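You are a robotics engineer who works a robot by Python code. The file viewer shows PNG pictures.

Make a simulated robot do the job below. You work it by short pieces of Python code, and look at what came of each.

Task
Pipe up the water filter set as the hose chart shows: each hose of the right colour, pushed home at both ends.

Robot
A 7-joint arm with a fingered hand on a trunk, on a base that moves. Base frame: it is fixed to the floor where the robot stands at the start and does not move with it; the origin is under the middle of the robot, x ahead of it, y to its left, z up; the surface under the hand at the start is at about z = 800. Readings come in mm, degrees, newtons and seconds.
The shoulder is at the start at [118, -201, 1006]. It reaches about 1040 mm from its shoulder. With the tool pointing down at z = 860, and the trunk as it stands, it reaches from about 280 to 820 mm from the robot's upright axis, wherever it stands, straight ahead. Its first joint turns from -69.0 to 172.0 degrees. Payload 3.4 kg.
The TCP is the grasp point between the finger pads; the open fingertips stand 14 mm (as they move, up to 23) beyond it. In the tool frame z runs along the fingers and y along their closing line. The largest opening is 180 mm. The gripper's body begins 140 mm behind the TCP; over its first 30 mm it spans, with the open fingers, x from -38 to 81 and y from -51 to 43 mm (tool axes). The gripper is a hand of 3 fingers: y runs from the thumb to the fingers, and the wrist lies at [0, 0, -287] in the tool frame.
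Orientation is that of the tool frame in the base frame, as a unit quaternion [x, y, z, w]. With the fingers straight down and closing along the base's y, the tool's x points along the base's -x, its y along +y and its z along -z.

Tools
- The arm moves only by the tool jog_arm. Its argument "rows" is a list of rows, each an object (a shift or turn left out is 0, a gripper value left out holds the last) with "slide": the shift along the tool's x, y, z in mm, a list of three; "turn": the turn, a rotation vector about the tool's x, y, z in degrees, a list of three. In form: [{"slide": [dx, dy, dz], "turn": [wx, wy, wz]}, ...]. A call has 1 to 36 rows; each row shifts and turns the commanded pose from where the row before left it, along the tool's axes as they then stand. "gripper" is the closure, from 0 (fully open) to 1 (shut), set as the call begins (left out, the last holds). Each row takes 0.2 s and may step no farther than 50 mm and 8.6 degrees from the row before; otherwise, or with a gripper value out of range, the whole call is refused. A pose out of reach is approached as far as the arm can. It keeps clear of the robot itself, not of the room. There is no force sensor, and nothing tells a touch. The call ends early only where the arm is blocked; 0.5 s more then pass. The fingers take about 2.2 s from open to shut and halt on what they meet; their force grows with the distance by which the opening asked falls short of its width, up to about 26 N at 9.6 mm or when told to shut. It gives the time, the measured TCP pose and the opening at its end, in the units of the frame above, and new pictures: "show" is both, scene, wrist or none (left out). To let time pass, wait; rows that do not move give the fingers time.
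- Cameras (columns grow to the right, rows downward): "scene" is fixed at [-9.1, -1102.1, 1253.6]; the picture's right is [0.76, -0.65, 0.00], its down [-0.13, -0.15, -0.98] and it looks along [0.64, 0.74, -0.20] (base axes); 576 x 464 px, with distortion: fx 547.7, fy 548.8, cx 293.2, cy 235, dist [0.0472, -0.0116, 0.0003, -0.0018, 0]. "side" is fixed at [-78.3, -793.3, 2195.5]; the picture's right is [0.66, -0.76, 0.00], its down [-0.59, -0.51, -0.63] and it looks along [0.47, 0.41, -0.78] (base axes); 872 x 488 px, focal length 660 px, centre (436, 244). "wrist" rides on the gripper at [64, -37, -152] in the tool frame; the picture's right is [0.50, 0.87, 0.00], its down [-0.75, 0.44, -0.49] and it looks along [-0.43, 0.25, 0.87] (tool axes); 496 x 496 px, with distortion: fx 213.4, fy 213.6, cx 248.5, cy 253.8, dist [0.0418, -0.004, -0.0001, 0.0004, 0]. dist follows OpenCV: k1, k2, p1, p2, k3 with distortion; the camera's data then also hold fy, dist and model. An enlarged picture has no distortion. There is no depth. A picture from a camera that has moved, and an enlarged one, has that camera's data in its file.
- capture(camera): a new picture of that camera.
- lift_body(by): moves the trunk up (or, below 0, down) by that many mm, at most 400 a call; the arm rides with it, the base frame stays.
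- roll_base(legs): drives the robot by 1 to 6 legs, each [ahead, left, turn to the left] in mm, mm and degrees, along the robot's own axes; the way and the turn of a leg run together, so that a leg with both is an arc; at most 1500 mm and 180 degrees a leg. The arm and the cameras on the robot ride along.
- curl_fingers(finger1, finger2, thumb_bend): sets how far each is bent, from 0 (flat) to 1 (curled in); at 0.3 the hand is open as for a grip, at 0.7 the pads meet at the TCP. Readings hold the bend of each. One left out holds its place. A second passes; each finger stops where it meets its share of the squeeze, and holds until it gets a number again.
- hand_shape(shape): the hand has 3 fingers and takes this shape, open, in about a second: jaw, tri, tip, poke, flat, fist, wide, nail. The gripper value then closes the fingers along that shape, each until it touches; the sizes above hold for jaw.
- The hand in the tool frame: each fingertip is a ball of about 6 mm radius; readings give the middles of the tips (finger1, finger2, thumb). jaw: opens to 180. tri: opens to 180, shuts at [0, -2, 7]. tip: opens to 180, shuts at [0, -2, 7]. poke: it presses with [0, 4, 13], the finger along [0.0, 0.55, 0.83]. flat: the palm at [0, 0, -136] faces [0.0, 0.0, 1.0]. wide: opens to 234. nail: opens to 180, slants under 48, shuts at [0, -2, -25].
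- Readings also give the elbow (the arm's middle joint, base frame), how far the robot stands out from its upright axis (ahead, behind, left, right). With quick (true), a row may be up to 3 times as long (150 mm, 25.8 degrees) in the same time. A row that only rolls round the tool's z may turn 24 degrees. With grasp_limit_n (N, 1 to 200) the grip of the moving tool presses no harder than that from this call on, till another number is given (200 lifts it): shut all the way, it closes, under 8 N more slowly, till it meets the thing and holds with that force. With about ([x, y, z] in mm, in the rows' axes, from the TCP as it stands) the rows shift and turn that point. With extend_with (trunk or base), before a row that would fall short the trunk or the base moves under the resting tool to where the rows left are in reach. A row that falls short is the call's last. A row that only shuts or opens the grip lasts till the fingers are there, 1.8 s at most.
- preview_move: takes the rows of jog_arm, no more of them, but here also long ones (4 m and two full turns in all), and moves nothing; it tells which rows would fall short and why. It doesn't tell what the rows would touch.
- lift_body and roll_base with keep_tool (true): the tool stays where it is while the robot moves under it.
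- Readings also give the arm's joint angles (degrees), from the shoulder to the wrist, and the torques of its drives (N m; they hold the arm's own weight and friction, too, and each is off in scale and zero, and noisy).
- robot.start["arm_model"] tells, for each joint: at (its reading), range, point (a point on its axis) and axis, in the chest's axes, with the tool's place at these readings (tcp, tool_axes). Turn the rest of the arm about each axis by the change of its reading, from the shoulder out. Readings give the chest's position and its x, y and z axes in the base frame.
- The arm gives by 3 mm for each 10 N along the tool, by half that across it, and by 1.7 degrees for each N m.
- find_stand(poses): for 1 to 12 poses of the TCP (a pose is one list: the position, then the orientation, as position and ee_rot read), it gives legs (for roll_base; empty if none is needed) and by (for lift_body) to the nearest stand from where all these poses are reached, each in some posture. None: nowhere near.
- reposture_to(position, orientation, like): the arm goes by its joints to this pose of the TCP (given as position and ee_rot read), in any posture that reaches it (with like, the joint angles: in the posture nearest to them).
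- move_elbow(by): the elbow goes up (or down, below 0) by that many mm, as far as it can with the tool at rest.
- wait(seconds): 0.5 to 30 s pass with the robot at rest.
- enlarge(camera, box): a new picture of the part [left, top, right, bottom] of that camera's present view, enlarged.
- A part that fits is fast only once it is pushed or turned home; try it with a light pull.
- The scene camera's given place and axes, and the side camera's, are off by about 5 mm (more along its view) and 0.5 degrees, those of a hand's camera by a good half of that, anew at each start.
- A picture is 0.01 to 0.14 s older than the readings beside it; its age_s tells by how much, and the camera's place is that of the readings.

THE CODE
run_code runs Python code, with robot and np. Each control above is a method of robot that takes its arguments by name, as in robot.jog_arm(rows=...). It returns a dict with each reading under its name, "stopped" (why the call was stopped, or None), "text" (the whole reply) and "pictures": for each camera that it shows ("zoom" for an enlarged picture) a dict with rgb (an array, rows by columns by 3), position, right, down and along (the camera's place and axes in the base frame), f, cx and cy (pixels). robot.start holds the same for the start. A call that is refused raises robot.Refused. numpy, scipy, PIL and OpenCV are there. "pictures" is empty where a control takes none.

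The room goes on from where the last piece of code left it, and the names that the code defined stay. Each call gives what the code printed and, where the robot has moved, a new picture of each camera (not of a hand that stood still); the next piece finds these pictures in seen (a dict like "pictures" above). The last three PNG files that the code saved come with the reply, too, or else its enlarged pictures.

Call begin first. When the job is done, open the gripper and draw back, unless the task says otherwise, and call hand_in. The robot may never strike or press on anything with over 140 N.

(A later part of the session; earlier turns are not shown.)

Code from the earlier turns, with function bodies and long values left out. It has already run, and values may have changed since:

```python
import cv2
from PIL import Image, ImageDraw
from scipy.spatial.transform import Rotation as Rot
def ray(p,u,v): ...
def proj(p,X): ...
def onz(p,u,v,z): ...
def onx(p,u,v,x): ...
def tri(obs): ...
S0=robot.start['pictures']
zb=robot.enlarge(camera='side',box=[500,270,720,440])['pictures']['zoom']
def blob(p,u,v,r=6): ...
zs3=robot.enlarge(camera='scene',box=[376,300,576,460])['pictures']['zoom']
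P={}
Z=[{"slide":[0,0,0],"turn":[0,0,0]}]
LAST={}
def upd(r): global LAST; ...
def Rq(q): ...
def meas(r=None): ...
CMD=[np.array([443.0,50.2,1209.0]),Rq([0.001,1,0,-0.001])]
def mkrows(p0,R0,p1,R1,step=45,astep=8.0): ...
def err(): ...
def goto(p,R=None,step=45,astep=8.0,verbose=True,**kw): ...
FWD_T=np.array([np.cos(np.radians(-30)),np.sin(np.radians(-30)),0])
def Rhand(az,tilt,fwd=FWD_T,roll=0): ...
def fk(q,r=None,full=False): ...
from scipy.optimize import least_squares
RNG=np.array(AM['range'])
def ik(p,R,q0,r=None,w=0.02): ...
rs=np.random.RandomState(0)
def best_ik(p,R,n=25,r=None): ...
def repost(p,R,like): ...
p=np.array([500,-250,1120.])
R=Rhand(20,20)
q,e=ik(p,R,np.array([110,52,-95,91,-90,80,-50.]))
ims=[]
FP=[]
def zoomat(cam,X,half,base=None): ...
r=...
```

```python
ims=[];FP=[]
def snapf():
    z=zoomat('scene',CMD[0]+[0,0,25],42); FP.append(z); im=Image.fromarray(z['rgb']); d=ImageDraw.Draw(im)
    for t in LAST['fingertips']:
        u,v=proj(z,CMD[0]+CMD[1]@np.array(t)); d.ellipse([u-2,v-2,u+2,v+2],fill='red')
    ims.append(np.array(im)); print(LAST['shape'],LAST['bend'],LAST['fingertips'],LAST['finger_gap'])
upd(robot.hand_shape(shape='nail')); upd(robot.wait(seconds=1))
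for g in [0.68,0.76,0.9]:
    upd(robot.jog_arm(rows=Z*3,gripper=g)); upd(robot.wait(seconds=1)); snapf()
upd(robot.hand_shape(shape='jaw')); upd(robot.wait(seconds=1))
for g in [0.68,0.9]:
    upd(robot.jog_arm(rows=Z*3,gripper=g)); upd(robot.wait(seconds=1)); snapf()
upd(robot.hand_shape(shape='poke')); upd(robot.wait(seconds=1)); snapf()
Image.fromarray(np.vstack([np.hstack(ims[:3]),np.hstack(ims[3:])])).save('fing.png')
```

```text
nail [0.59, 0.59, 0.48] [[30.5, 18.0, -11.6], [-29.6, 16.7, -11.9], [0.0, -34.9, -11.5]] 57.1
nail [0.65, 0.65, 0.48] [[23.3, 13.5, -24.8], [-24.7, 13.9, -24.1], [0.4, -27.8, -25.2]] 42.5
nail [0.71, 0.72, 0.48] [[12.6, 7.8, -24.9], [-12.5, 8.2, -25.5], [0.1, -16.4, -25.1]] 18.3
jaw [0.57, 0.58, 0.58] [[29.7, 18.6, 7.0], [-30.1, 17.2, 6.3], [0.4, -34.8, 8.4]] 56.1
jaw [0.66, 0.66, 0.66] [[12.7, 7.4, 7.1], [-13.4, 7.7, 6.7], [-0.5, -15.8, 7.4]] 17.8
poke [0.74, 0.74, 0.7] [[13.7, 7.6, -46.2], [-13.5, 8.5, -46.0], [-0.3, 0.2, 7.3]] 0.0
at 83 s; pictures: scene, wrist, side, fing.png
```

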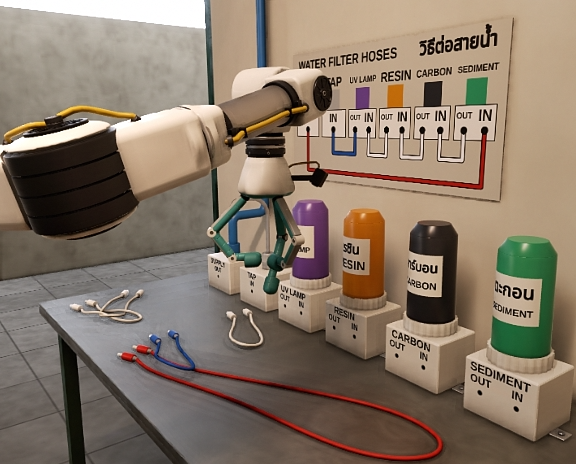

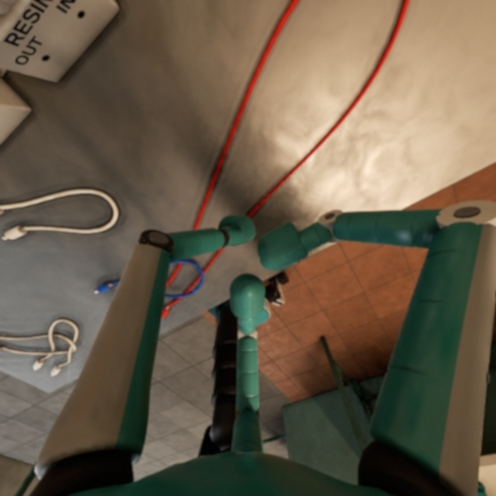

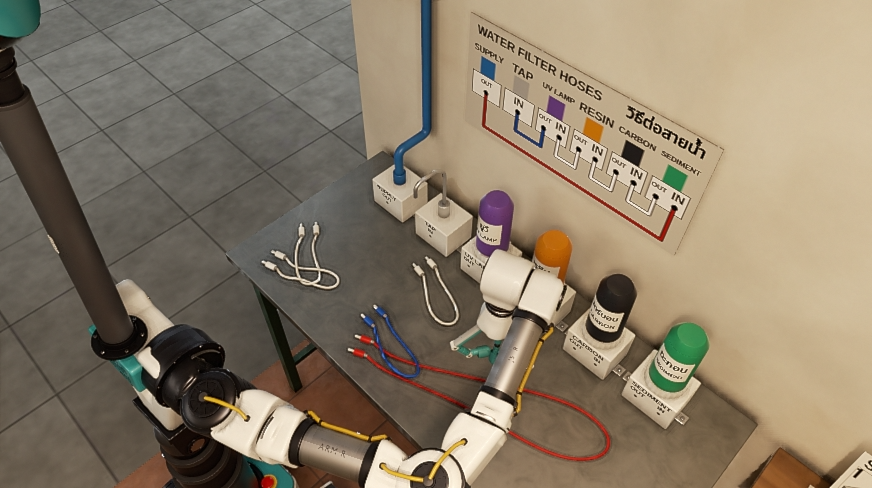

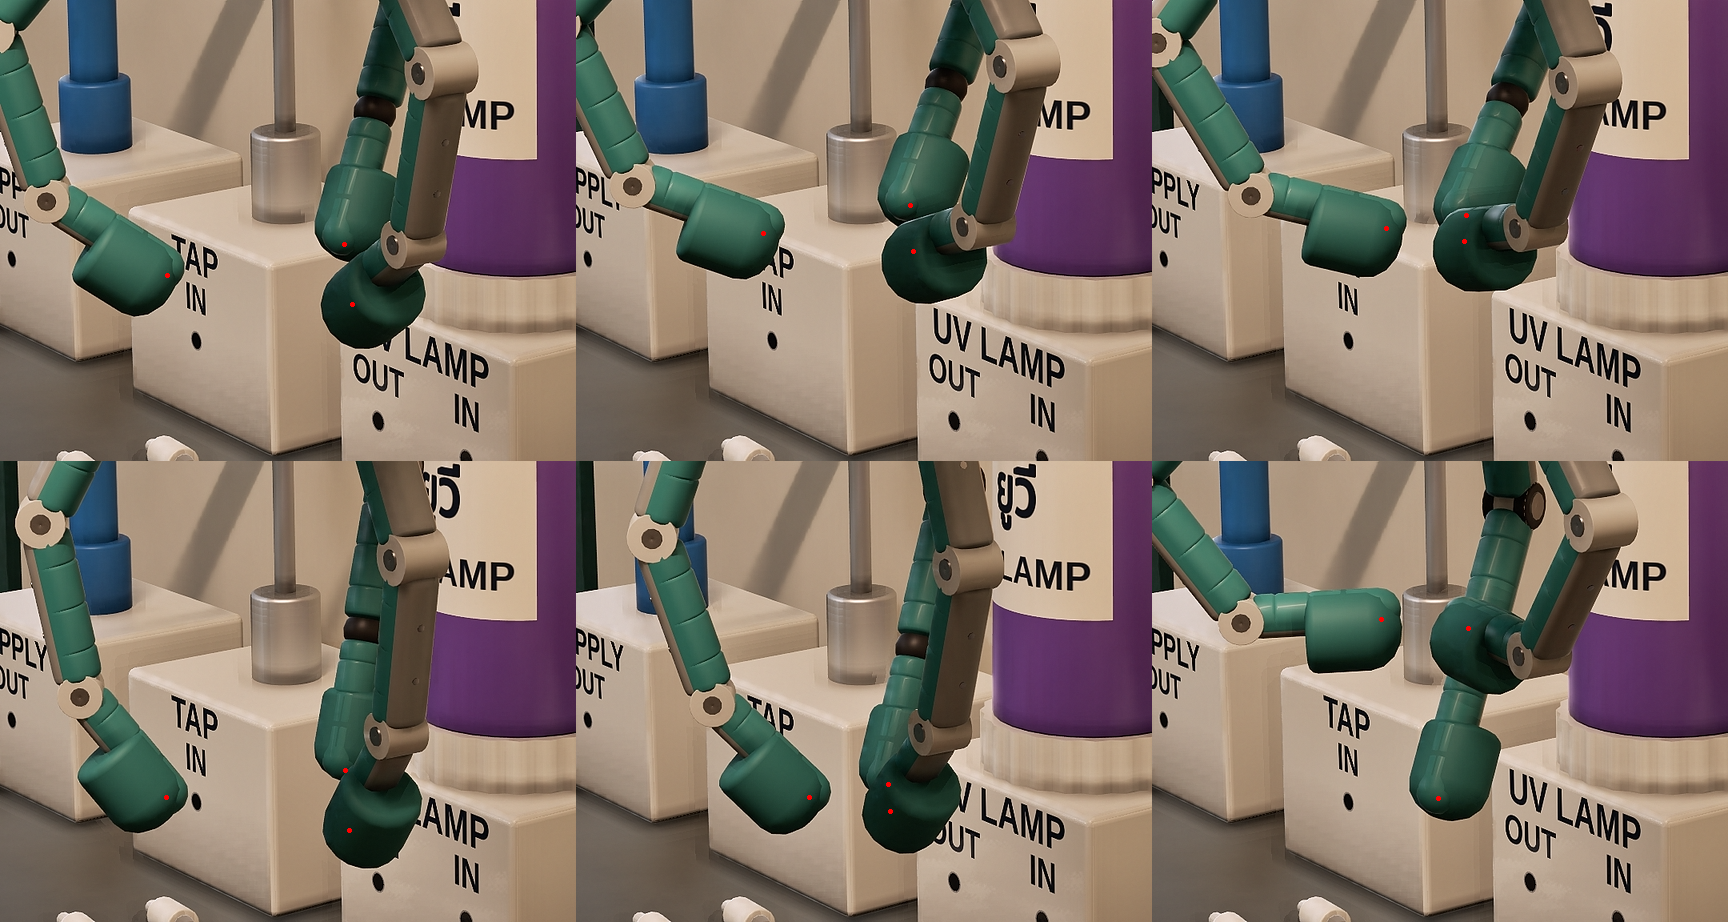

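```python
upd(robot.hand_shape(shape='jaw')); upd(robot.wait(seconds=1))
for n,a,b in [('cao',(61,161),(334,225)),('cai',(138,196),(393,271)),('seo',(300,267),(508,361)),('sei',(403,313),(575,412))]:
    P[n]=tri([(zs3,*blob(zs3,*a,r=12)),(zb,*blob(zb,*b,r=8))]); print(n,P[n])
for uv in [(430,368),(500,385),(560,402),(595,420),(609,445),(590,459),(540,450),(480,415),(420,385)]:
    print(uv,onz(S0['side'],*uv,803))
goto([560,-450,1000],Rhand(-4,45,fwd=-FWD_T) if False else Rhand(-4,45))
```

```text
cao (array([ 720.98, -529.68,  846.52]), [2.54, 2.54])
cai (array([ 716.28, -589.47,  847.12]), [2.65, 2.65])
seo (array([ 707.61, -698.89,  848.27]), [2.83, 2.83])
sei (array([ 702.7 , -758.54,  849.05]), [2.91, 2.91])
(430, 368) [ 477.28 -292.62  803.  ]
(500, 385) [ 550.38 -443.79  803.  ]
(560, 402) [ 606.04 -572.54  803.  ]
(595, 420) [ 621.21 -656.    803.  ]
(609, 445) [ 592.03 -710.13  803.  ]
(590, 459) [ 538.55 -695.78  803.  ]
(540, 450) [ 484.48 -603.2   803.  ]
(480, 415) [ 462.38 -454.83  803.  ]
(420, 385) [ 429.17 -304.07  803.  ]
at [ 560. -450. 1000.] err [-0.2  0.2  0.7] [0.11 0.08 0.07] q [107.6, 96.6, -90.7, 117.8, -106.7, 60.2, -30.8]
at 87 s; pictures: scene, wrist, side
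```

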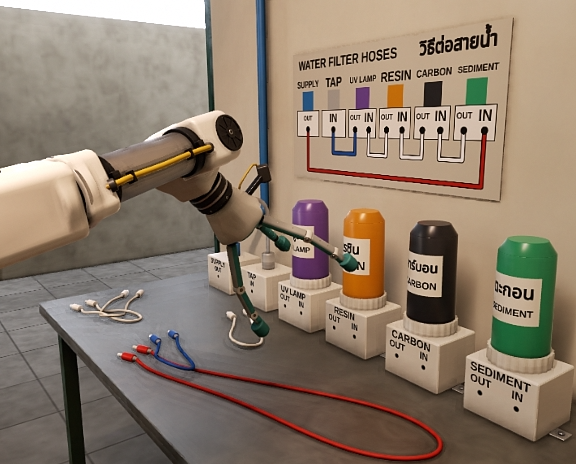

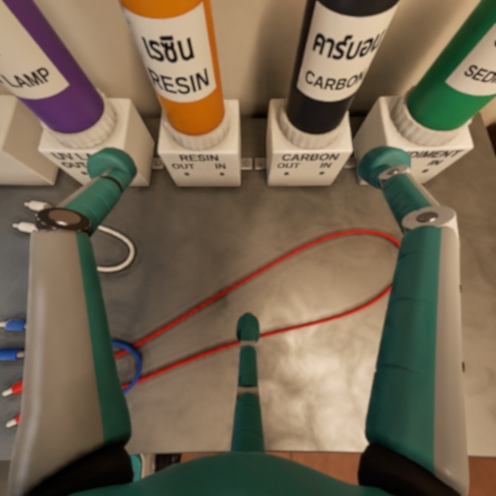

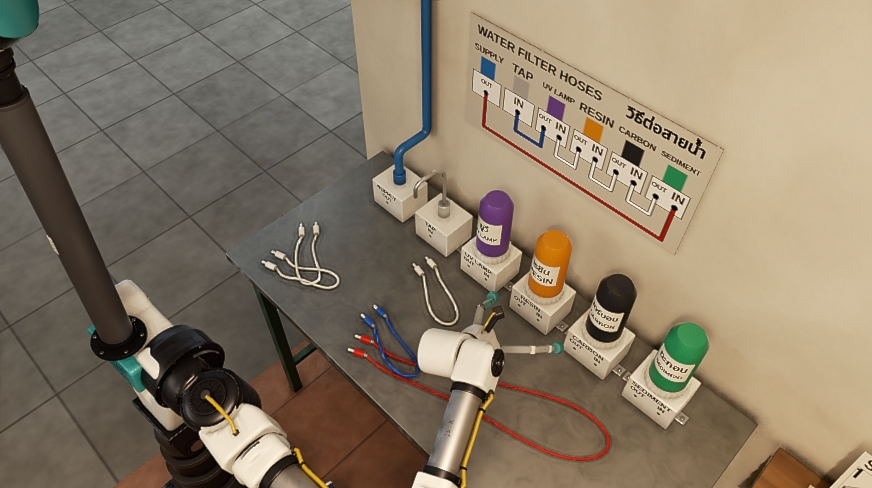

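```python
from scipy import ndimage as ni
PN=['sup','tap','uvo','uvi','reo','rei','cao','cai','seo','sei']
PS=np.array([0,170,310,370,480,540,650,710,820,880.])
def ports(par):
    a=np.radians(par[3]); t=np.array([np.sin(a),-np.cos(a),0])
    return {n:np.array(par[:3])+t*s for n,s in zip(PN,PS)}
PP=ports([771,121,842,-4.45])
def darkblob(z,u,v,rad,search=None):
    """dark spot of about rad px radius near u,v"""
    g=z['rgb'].astype(float).mean(2); search=search or 4*rad
    L=ni.gaussian_laplace(np.log(g+15),rad/1.4)
    yy,xx=np.mgrid[:g.shape[0],:g.shape[1]]
    L[np.hypot(xx-u,yy-v)>search]=-1e9
    cy,cx=np.unravel_index(L.argmax(),L.shape)
    d=np.hypot(xx-cx,yy-cy); bg=np.median(g[(d>2.0*rad)&(d<2.6*rad)]); fg=g[d<0.4*rad].mean()
    lab,n=ni.label((g<(bg+fg)/2)&(d<2.3*rad))
    if lab[cy,cx]==0: return None
    m=lab==lab[cy,cx]; md=ni.binary_dilation(m,iterations=2)
    w=np.clip((0.75*bg+0.25*fg-g)/(0.5*(bg-fg)),0,1)*md
    c=ni.center_of_mass(w); cov=np.cov(np.stack([xx[m],yy[m]])); ev=2*np.sqrt(np.linalg.eigvalsh(cov))
    return c[1],c[0],ev,fg/bg
VIEWS=[]; TH=[]
def calview():
    w=robot.capture(camera='wrist')['pictures']['wrist']; obs=[]
    for n in PN:
        X=PP[n]; dist=np.linalg.norm(X-w['position'])
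        if (X-w['position'])@w['along']<50 or dist>520: continue
        u,v=proj(w,X)
        if not(42<u<454 and 42<v<215): continue
        z=zoomat('wrist',X,41.5,base=w); uu,vv=proj(z,X)
        rad=z['f']*4/((X-w['position'])@w['along'])
        b=darkblob(z,uu,vv,rad*0.9,search=rad*2.2)
        if b is None: continue
        obs.append((n,{k:v for k,v in z.items() if k!='rgb'},b[0],b[1]))
        im=Image.fromarray(z['rgb']);d=ImageDraw.Draw(im);d.ellipse([b[0]-2,b[1]-2,b[0]+2,b[1]+2],fill='red');d.ellipse([uu-2,vv-2,uu+2,vv+2],fill='lime')
        TH.append(np.array(im.crop((int(uu)-70,int(vv)-70,int(uu)+70,int(vv)+70))))
    VIEWS.append(dict(cmd=(CMD[0].copy(),CMD[1].copy()),meas=meas(),obs=obs,w=w))
    print([o[0] for o in obs])
def sheet(ims,name,n=12):
    h=max(i.shape[0] for i in ims);w=max(i.shape[1] for i in ims);n=min(n,len(ims))
    S=np.zeros((h*((len(ims)+n-1)//n),w*n,3),np.uint8)
    for k,i in enumerate(ims): S[(k//n)*h:(k//n)*h+i.shape[0],(k%n)*w:(k%n)*w+i.shape[1]]=i
    Image.fromarray(S).save(name)
upd(robot.jog_arm(rows=Z*3,gripper=0.92))
for p,R in [([620,-450,900],Rhand(-4,55)),([650,-560,880],Rhand(-15,55)),([650,-600,880],Rhand(20,55)),([660,-400,880],Rhand(25,50)),([670,-300,880],Rhand(-4,50)),([660,-200,890],Rhand(20,55,roll=20))]:
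    goto(p,R); upd(robot.wait(seconds=0.7)); calview()
sheet(TH,'th.png')
```

```text
at [ 620. -450.  900.] err [ 1.1  3.  -2.8] [0.16 0.05 0.27] q [96.8, 90.5, -100.1, 114.7, -133.6, 37.3, -9.7]
['uvi', 'reo', 'rei', 'cao', 'cai', 'seo']
at [ 650. -560.  880.] err [ 1.6 -2.9 -1.3] [ 0.17 -0.11  0.3 ] q [93.2, 88.3, -98.5, 100.1, -133.4, 34.3, -8.0]
['cao', 'cai', 'seo', 'sei']
at [ 650. -600.  880.] err [ 0.4 -1.  -3.3] [ 0.13 -0.23  0.18] q [84.7, 87.9, -106.4, 75.1, -17.1, 30.5, -144.1]
['reo', 'rei', 'cao', 'cai']
at [ 660. -400.  880.] err [-1.6  0.1 -3.6] [-0.05 -0.1  -0.23] q [90.3, 83.2, -104.1, 94.0, -66.1, 23.9, -93.1]
['uvo', 'uvi', 'reo', 'rei']
at [ 670. -300.  880.] err [-2.4  0.6 -1.2] [0.04 0.19 0.3 ] q [93.5, 68.2, -95.2, 115.6, -139.4, 57.1, 7.7]
['uvo', 'uvi', 'reo', 'rei']
at [ 660. -200.  890.] err [-0.9 -0.3  0.4] [0.09 0.17 0.24] q [90.4, 72.0, -100.1, 107.3, -103.4, 18.9, -28.1]
['sup', 'tap', 'uvo', 'uvi']
at 105 s; pictures: scene, wrist, side, th.png
```

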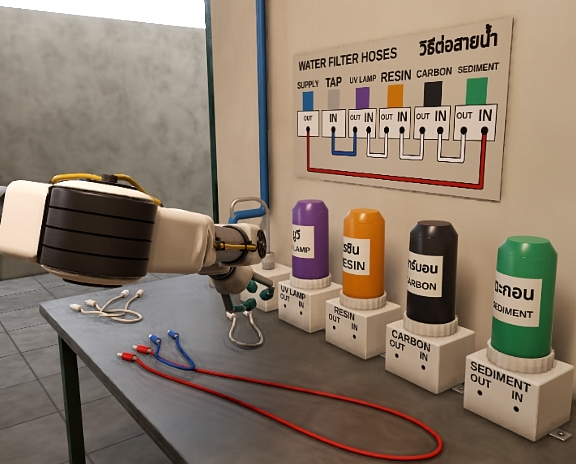

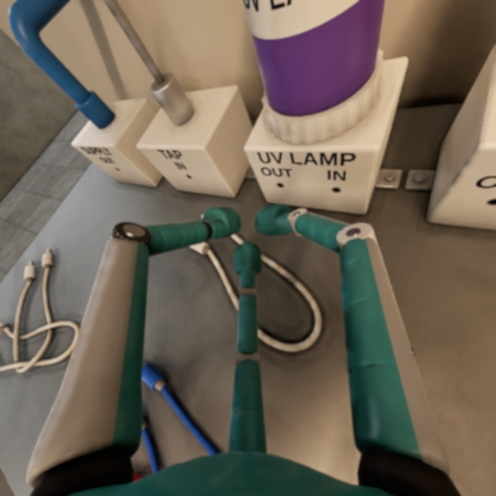

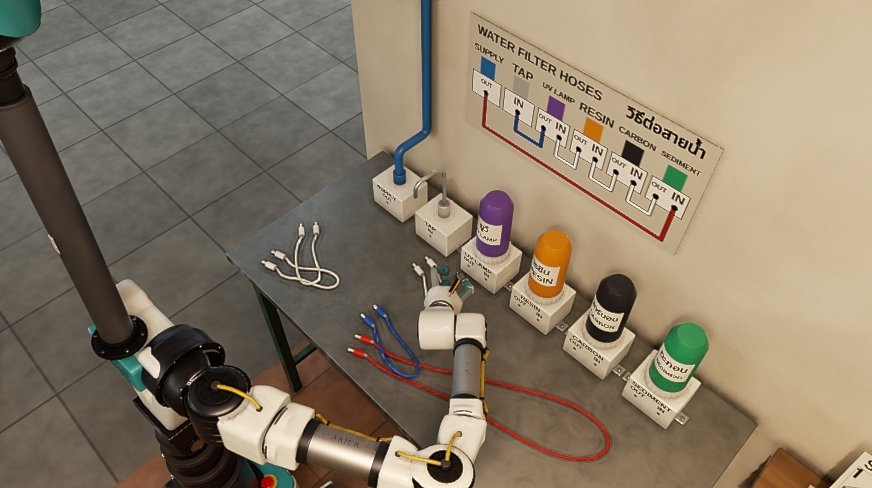

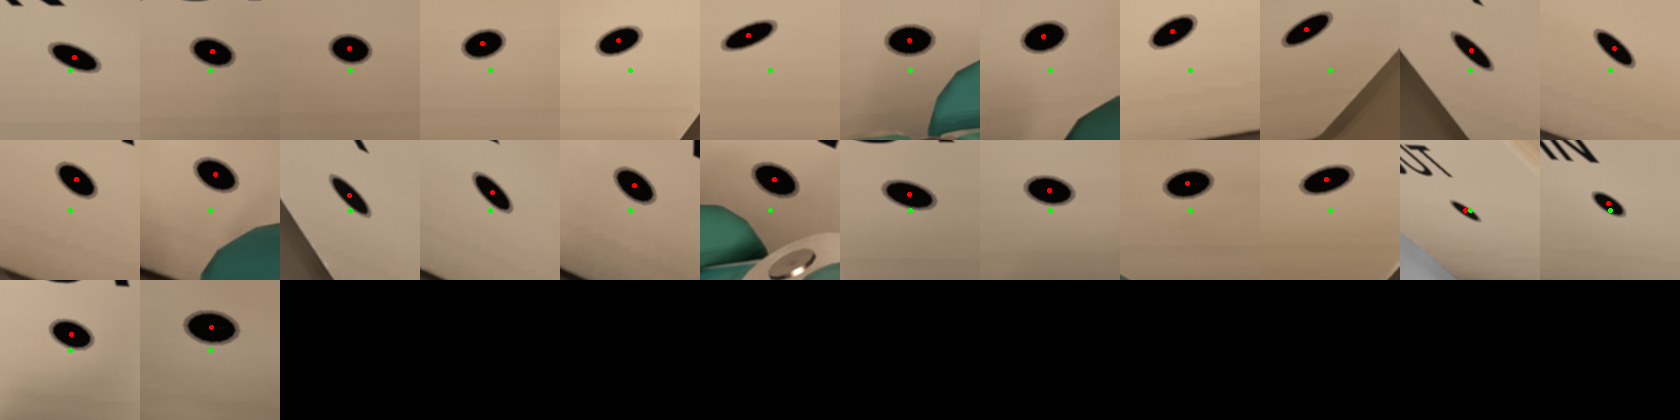

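```python
for v in VIEWS: print(v['meas'][0]-v['cmd'][0],np.degrees(Rot.from_matrix(v['meas'][1]@v['cmd'][1].T).as_rotvec()))
TH=[]
for p,R in [([660,-50,890],Rhand(10,45,roll=-15)),([680,90,890],Rhand(10,45)),([660,0,900],Rhand(45,40)),([640,-200,900],Rhand(0,30)),([640,-330,890],Rhand(-4,45,roll=-35)),([640,-330,890],Rhand(-4,45,roll=30))]:
    goto(p,R); upd(robot.wait(seconds=0.7)); print(err()); calview()
sheet(TH,'th.png')
```

```text
[ 2.1  3.5 -4.1] [0.05 0.02 0.47]
[ 1.9 -2.7 -1.3] [ 0.04 -0.08  0.06]
[ 0.5 -0.9 -3.6] [ 0.15 -0.28  0.17]
[-1.6  0.2 -3.5] [-0.05 -0.1  -0.23]
[-2.5  0.5  0.4] [0.07 0.29 0.31]
[-0.8 -0.3  0.3] [0.09 0.17 0.24]
at [660. -50. 890.] err [-1.7  2.6 -1.9] [ 0.07 -0.16  0.52] q [98.1, 31.5, -96.4, 111.4, -137.7, 81.9, 9.3]
(array([-1.7,  2.4, -2. ]), array([ 0.07, -0.16,  0.52]))
['sup', 'tap', 'uvo']
at [680.  90. 890.] err [ 1.3 -1.5  0.6] [-0.06  0.24 -0.05] q [93.0, 18.9, -89.6, 97.7, -135.8, 75.1, 14.6]
(array([ 1.3, -1.4,  0.5]), array([-0.06,  0.24, -0.05]))
['sup', 'tap']
at [660.   0. 900.] err [ 1.2 -1.3  1.4] [ 0.14 -0.17 -0.08] q [93.8, 42.8, -91.2, 98.7, -101.6, 48.5, -45.2]
(array([ 1.2, -1.4,  1.2]), array([ 0.14, -0.17, -0.08]))
['sup']
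at [ 640. -200.  900.] err [ 0.3 -1.2 -1.4] [ 0.02 -0.25  0.12] q [100.0, 54.6, -93.2, 107.4, -112.7, 71.8, -3.3]
(array([ 0.4, -1.2, -1.3]), array([-0.11, -0.23,  0.2 ]))
['tap', 'uvo', 'uvi', 'reo']
at [ 640. -330.  890.] err [1.1 1.  2.8] [ 0.42 -0.22  0.33] q [101.6, 55.3, -105.4, 118.5, -146.3, 89.1, -1.9]
(array([0.9, 1.1, 2.7]), array([ 0.36, -0.17,  0.14]))
['uvi', 'reo', 'rei', 'cao']
at [ 640. -330.  890.] err [-2.1 -0.8 -0.4] [-0.02 -0.13  0.18] q [90.3, 83.5, -98.5, 106.3, -96.3, 24.7, -19.1]
(array([-2.2, -0.3, -0.6]), array([-0.02, -0.13,  0.18]))
['uvo', 'uvi', 'reo', 'rei']
at 121 s; pictures: scene, wrist, side, th.png
```

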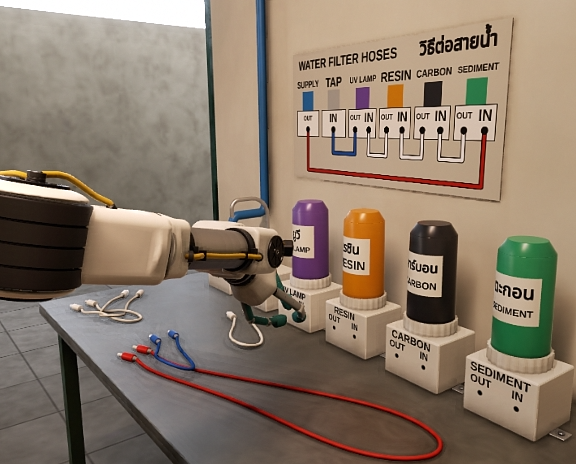

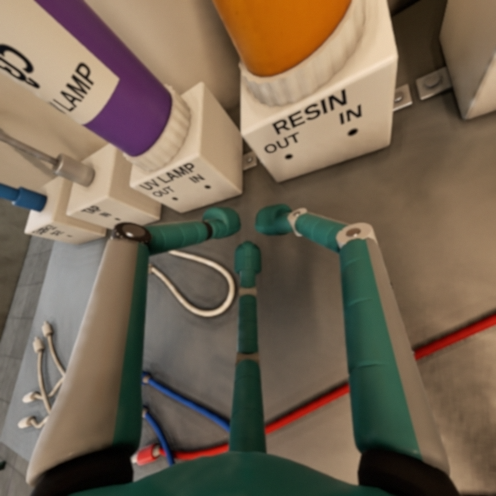

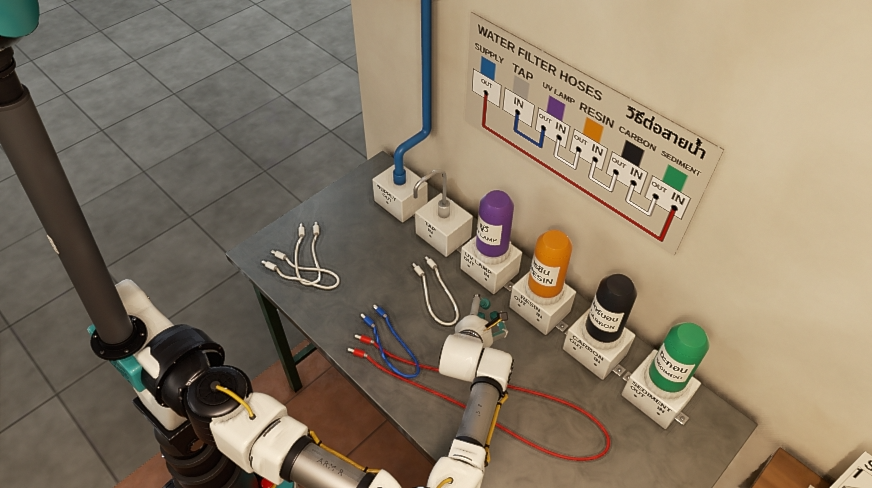

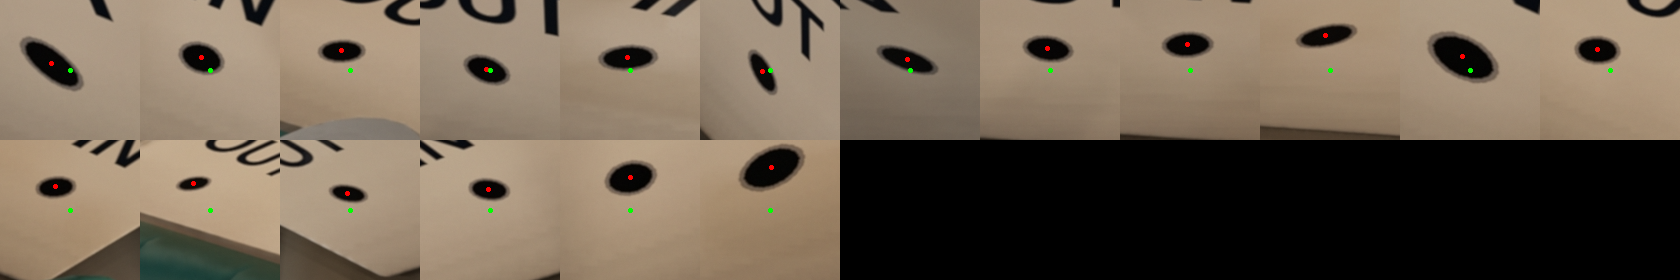

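```python
def camM(p): return np.stack([p['right'],p['down'],p['along']],1)
def ortho(M):
    U,_,Vt=np.linalg.svd(M); return U@Vt
T0=np.mean([v['meas'][1].T@(v['w']['position']-v['meas'][0]) for v in VIEWS],0)
M0=ortho(np.mean([v['meas'][1].T@camM(v['w']) for v in VIEWS],0)); print(T0,M0)
print([np.round(v['meas'][1].T@(v['w']['position']-v['meas'][0]),1) for v in VIEWS[:4]])
print(np.abs(camM(VIEWS[0]['obs'][0][1])-camM(VIEWS[0]['w'])).max())
def rv(x): return Rot.from_rotvec(np.radians(x)).as_matrix()
def fit(key,sp=1.0,sr=0.15):
    def f(x):
        pp=ports(x[:4]); T=T0+x[4:7]; M=M0@rv(x[7:10]); res=[x[4:7]/3,x[7:10]/0.4]
        for i,v in enumerate(VIEWS):
            d=x[10+6*i:16+6*i]; p,R=v[key]; p=p+d[:3]; R=rv(d[3:])@R
            res+= [d[:3]/sp,d[3:]/sr]
            for n,z,u,vv in v['obs']:
                c=(R@M).T@(pp[n]-p-R@T)
                res.append(np.array([z['f']*c[0]/c[2]+z['cx']-u,z['f']*c[1]/c[2]+z['cy']-vv])/0.7)
        return np.concatenate(res)
    x0=np.zeros(10+6*len(VIEWS));x0[:4]=[771,121,842,-4.45]
    s=least_squares(f,x0); 
    D=s.x[10:].reshape(-1,6)
    print(key,'cost',s.cost,s.x[:10],'pose rms',D.std(0)); print('sig',np.sqrt(np.diag(np.linalg.inv(s.jac.T@s.jac)))[:10])
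    return s
s1=fit('meas'); s2=fit('cmd')
print(s1.x[10:].reshape(-1,6))
```

```text
[  63.81  -37.   -153.06] [[ 0.5  -0.75 -0.43]
 [ 0.87  0.43  0.25]
 [-0.   -0.49  0.87]]
[array([  64.9,  -35.9, -153. ]), array([  64.2,  -36.6, -152.5]), array([  65.1,  -39.1, -154.5]), array([  65.2,  -37.5, -152.7])]
0.0
meas cost 8.629783091947541 [770.42 120.66 839.33  -3.86  -1.42   1.67   1.15  -0.17   0.07   0.21] pose rms [0.58 0.49 0.61 0.04 0.02 0.07]
sig [1.15 0.89 1.03 0.08 1.13 0.92 0.99 0.14 0.07 0.09]
cmd cost 42.331533901771266 [769.52 119.2  841.29  -3.96  -1.     3.13  -0.83  -0.18  -0.03   0.15] pose rms [1.46 1.32 1.35 0.06 0.06 0.12]
sig [1.15 0.88 1.02 0.08 1.13 0.92 0.98 0.14 0.07 0.09]
[[-0.46 -1.43  0.2  -0.03  0.   -0.09]
 [ 0.42  0.54  0.22  0.   -0.01  0.06]
 [ 0.09  0.02  1.06  0.03 -0.03  0.06]
 [ 0.37  0.04  0.37  0.02 -0.02  0.08]
 [ 0.69  0.35 -1.16 -0.03  0.03  0.03]
 [-1.2   0.38 -0.73  0.02  0.05 -0.05]
 [-0.01 -0.25  0.33  0.03 -0.02 -0.15]
 [ 0.32 -0.11 -0.61 -0.01  0.02  0.05]
 [-0.02  0.04  0.01  0.   -0.    0.  ]
 [-0.12  0.47  0.79  0.07 -0.04  0.02]
 [-0.9  -0.02 -0.26 -0.07  0.03 -0.06]
 [ 0.83 -0.04 -0.23 -0.03 -0.01 -0.  ]]
at 121 s; pictures: none, as the robot has not moved
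```

```python
PAR=s1.x[:4].copy(); PP=ports(PAR); TW=T0+s1.x[4:7]; MW=M0@rv(s1.x[7:10])
AZ=PAR[3]; NX=np.array([np.cos(np.radians(AZ)),np.sin(np.radians(AZ)),0]); NY=np.array([-NX[1],NX[0],0]); UP=np.array([0,0,1.])
def fixw(z,r):
    p,R=meas(r); z=dict(z); M=R@MW
    z['position']=p+R@TW; z['right'],z['down'],z['along']=M.T; z['tool']=(p,R); return z
def wcap():
    r=upd(robot.capture(camera='wrist')) ; return fixw(r['pictures']['wrist'],r)
def wzoom(X,half=41.5,w=None):
    w=w or wcap(); u,v=proj(w,X)
    l=min(max(u-half,0),496-2*half); t=min(max(v-half,0),496-2*half)
    r=robot.enlarge(camera='wrist',box=[int(round(x)) for x in [l,t,l+2*half,t+2*half]])
    return fixw(r['pictures']['zoom'],LAST)
goto([560,-200,950],Rhand(40,30))
goto([470,-150,900],Rhand(80,30),gripper=0.3)
r=robot.wait(seconds=1); print(r['position'])
r=robot.capture(camera='wrist'); print(r.keys(), r.get('position'), r['pictures']['wrist']['position'])
r=robot.wait(seconds=1); print(r['position'])
r=robot.capture(camera='wrist'); print(r.get('position'), r['pictures']['wrist']['position'])
```

```text
at [ 560. -200.  950.] err [0.  1.1 1.4] [-0.01 -0.1  -0.16] q [109.5, 70.1, -99.0, 113.3, -86.4, 61.6, -56.6]
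at [ 470. -150.  900.] err [ 1.4 -1.  -2.7] [ 0.09 -0.16 -0.04] q [99.8, 70.8, -99.6, 114.8, -72.1, 60.6, -102.1]
[471.0, -151.4, 899.1]
dict_keys(['stopped', 'text', 'taken', 'pictures']) None [ 468.4 -163.2 1067. ]
[471.0, -151.4, 899.1]
None [ 468.4 -163.1 1067. ]
at 128 s; pictures: scene, wrist, side
```

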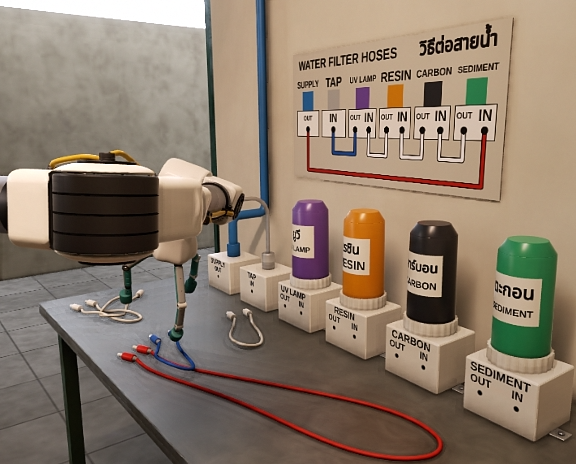

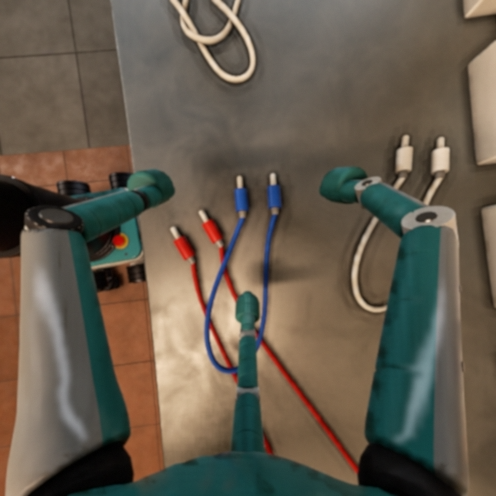

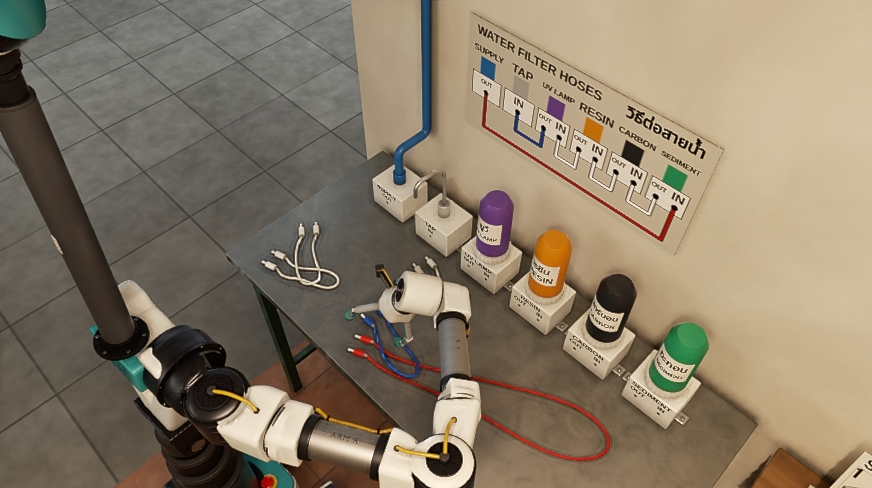

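```python
def wcap():
    r=robot.capture(camera='wrist'); return fixw(r['pictures']['wrist'],LAST)
def rect(z,C,ex,ey,half=(30,30),s=10,grid=10):
    """picture of the plane through C; image right = ex, image up = ey; s px per mm"""
    a=np.arange(-half[0]*s,half[0]*s)/s; b=-np.arange(-half[1]*s,half[1]*s)/s
    A,B=np.meshgrid(a,b); X=np.array(C,float)+A[...,None]*np.array(ex)+B[...,None]*np.array(ey)
    uv=proj(z,X.reshape(-1,3)).reshape(A.shape+(2,)).astype(np.float32)
    im=cv2.remap(z['rgb'],uv[...,0],uv[...,1],cv2.INTER_CUBIC)
    if grid:
        for k in range(-int(half[0]//grid),int(half[0]//grid)+1):
            for j in range(-int(half[1]//grid),int(half[1]//grid)+1):
                cv2.circle(im,(int((half[0]+k*grid)*s),int((half[1]+j*grid)*s)),3 if k==j==0 else 1,(0,255,0),-1)
    return im
w=wcap(); print(w['position'],w['along'])
print(LAST['position']+meas()[1]@T0)
ims=[]
for uv in [(241,196),(275,195),(404,156)]:
    C=onz(w,*uv,808); print(C); z=wzoom(C,w=w)
    ims.append(rect(z,C,[1,0,0],[0,1,0],half=(22,36),s=12))
Image.fromarray(np.hstack(ims)).save('a.png')
```

```text
[ 469.11 -165.01 1064.68] [ 0.01  0.01 -1.  ]
[ 468.59 -163.69 1066.71]
[473.97 -93.35 808.  ]
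[514.37 -99.46 808.  ]
[671.08 -82.66 808.  ]
at 128 s; pictures: a.png
```

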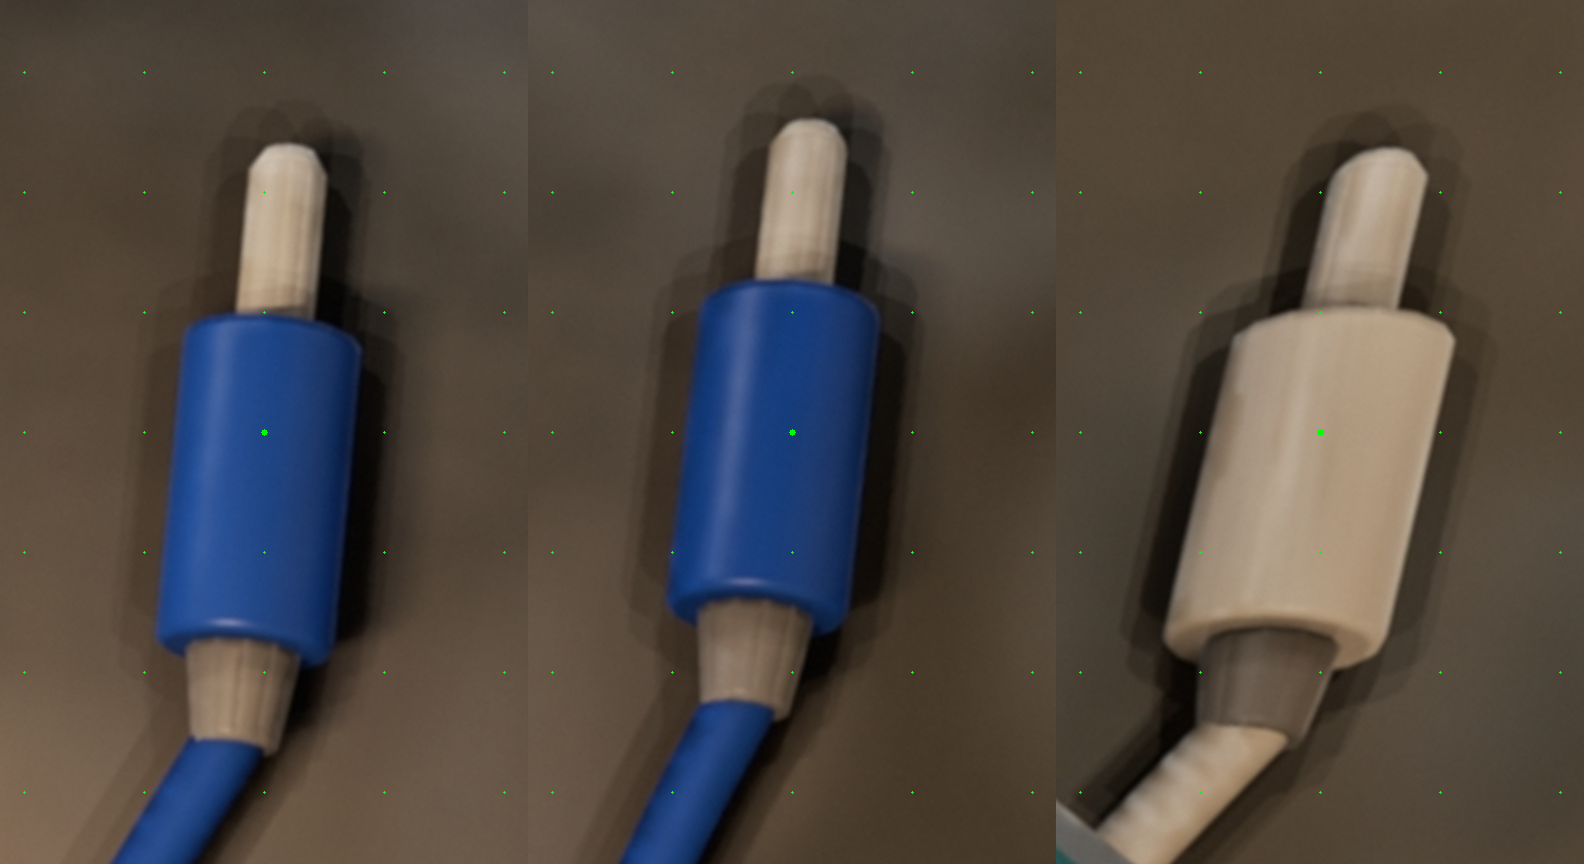

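```python
goto([620,-430,900],Rhand(30,28))
r=upd(robot.hand_shape(shape='poke')); r=upd(robot.wait(seconds=1)); print(r['bend'],r['fingertips'])
r=upd(robot.curl_fingers(finger1=0.58,thumb_bend=0.58)); r=upd(robot.wait(seconds=1)); print(r['bend'],r['fingertips'],r['finger_gap'])
goto([620,-430,860],Rhand(-20,28))
r=upd(robot.wait(seconds=1))
z=zoomat('scene',CMD[0]+[-20,0,20],45); Image.fromarray(z['rgb']).save('a.png')
```

```text
at [ 620. -430.  900.] err [ 1.8  1.  -1.9] [ 0.28 -0.03 -0.18] q [98.4, 79.2, -96.1, 87.3, -77.8, 60.7, -85.3]
[0.74, 0.74, 0.7] [[14.0, 8.1, -46.1], [-12.5, 7.4, -45.3], [0.0, -0.2, 7.1]]
[0.69, 0.74, 0.57] [[12.6, 7.5, -6.9], [-12.5, 7.4, -45.3], [0.6, -36.5, 6.9]] 32.0
at [ 620. -430.  860.] err [0.1 0.8 0. ] [ 0.26 -0.12  0.22] q [100.7, 73.9, -99.3, 100.5, -111.4, 66.5, -8.1]
at 138 s; pictures: scene, wrist, side, a.png
```

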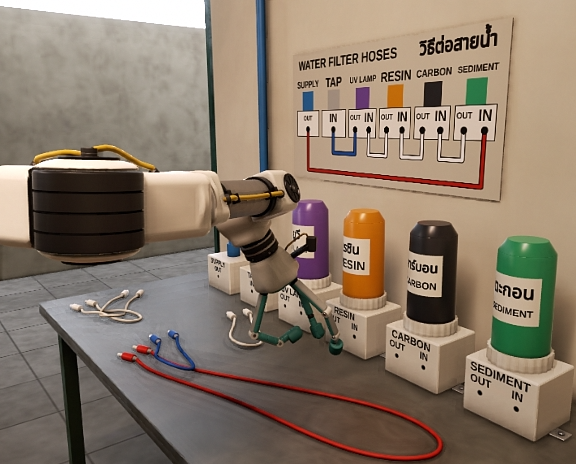

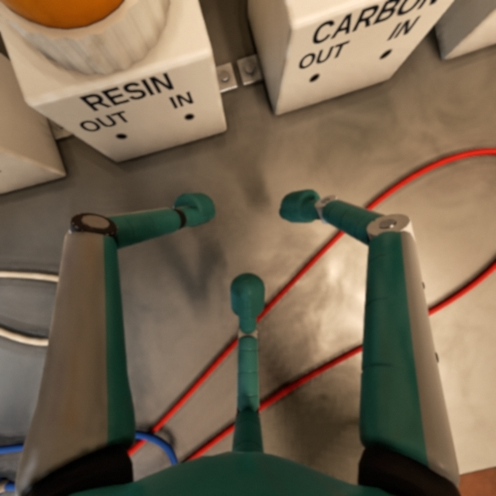

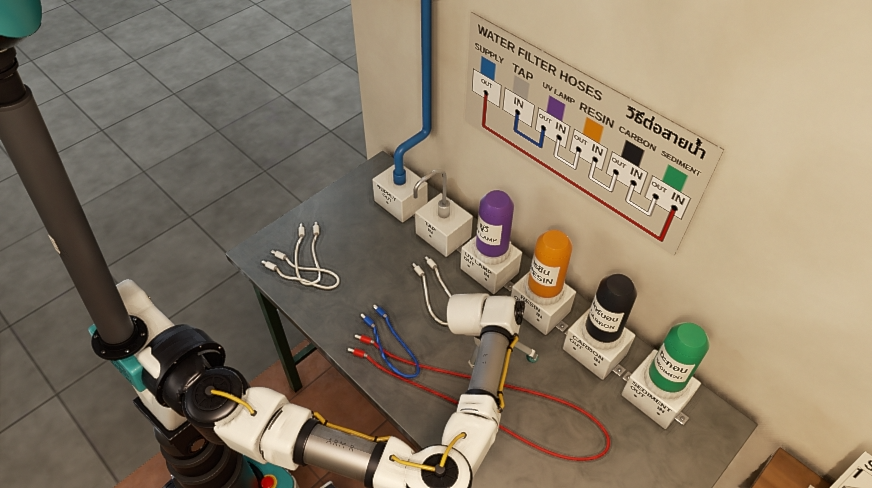

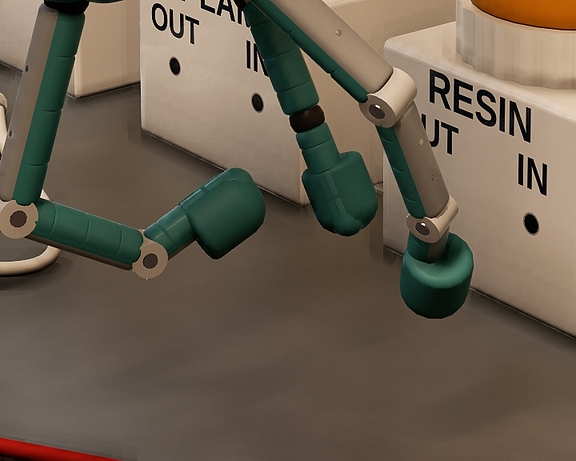

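```python
print(LAST['bend'],LAST['fingertips'])
r=upd(robot.curl_fingers(finger1=0.62,thumb_bend=0.62)); r=upd(robot.wait(seconds=1)); print(r['bend'],r['fingertips'],r['finger_gap'])
def tipsw(r=None):
    r=r or LAST; p,R=meas(r); return p+np.array(r['fingertips'])@R.T
goto([630,-430,826],Rhand(-20,28))
ims=[]
for zc_ in [820,817,814,812,810,808,806,804]:
    goto([630,-430,zc_],verbose=False); r=upd(robot.wait(seconds=0.6))
    print(zc_,r['position'],tipsw()[:,2],r['bend'],r['joint torques'])
    if zc_ in (820,812,808,804): ims.append(zoomat('scene',[630,-430,815],39)['rgb'])
    if r['position'][2]-zc_>5: break
sheet(ims,'a.png',2)
goto([630,-430,840])
```

```text
[0.57, 0.74, 0.57] [[30.3, 18.0, 6.5], [-12.5, 7.4, -45.3], [0.6, -36.5, 6.9]]
[0.62, 0.74, 0.62] [[20.5, 13.2, 6.9], [-12.5, 7.4, -45.3], [0.6, -25.2, 7.2]] 27.8
at [ 630. -430.  826.] err [-0.3  0.6 -0.5] [ 0.19 -0.1   0.04] q [98.9, 71.5, -102.5, 97.7, -112.9, 62.0, -6.6]
820 [631.0, -429.2, 820.9] [819.94 854.06 820.82] [0.62, 0.74, 0.62] [15.82, -0.67, 9.09, 0.55, 0.49, -0.28, -0.05]
817 [629.9, -429.0, 816.9] [815.94 850.06 816.82] [0.62, 0.74, 0.62] [14.83, -1.03, 9.46, 0.12, 0.5, -0.28, -0.04]
814 [630.7, -430.1, 814.4] [813.44 847.56 814.32] [0.62, 0.74, 0.62] [15.95, 0.1, 9.39, 0.73, 0.44, -0.24, 0.01]
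812 [630.2, -429.9, 811.2] [810.24 844.36 811.12] [0.62, 0.74, 0.62] [14.79, -0.1, 9.47, 0.29, 0.45, -0.26, -0.02]
810 [630.0, -428.5, 811.1] [810.14 844.26 811.02] [0.62, 0.74, 0.62] [15.8, 0.21, 9.36, -0.08, 0.35, -0.27, 0.0]
808 [628.6, -429.4, 809.2] [807.91 842.37 809.07] [0.62, 0.74, 0.62] [14.1, -0.34, 8.31, 0.26, 0.59, -0.1, -0.07]
806 [628.7, -429.7, 808.3] [808.46 841.26 808.22] [0.62, 0.74, 0.62] [13.35, -1.2, 7.01, 0.02, 0.99, -0.34, 0.04]
804 [631.2, -427.6, 807.0] [806.87 839.88 806.56] [0.61, 0.74, 0.62] [11.08, 1.44, 4.77, -0.06, 1.09, 0.87, 0.12]
at [ 630. -430.  840.] err [-2.5  1.4  1.9] [ 0.31 -0.02  0.22] q [99.3, 72.4, -100.6, 98.5, -112.2, 64.1, -7.6]
at 152 s; pictures: scene, wrist, side, a.png
```

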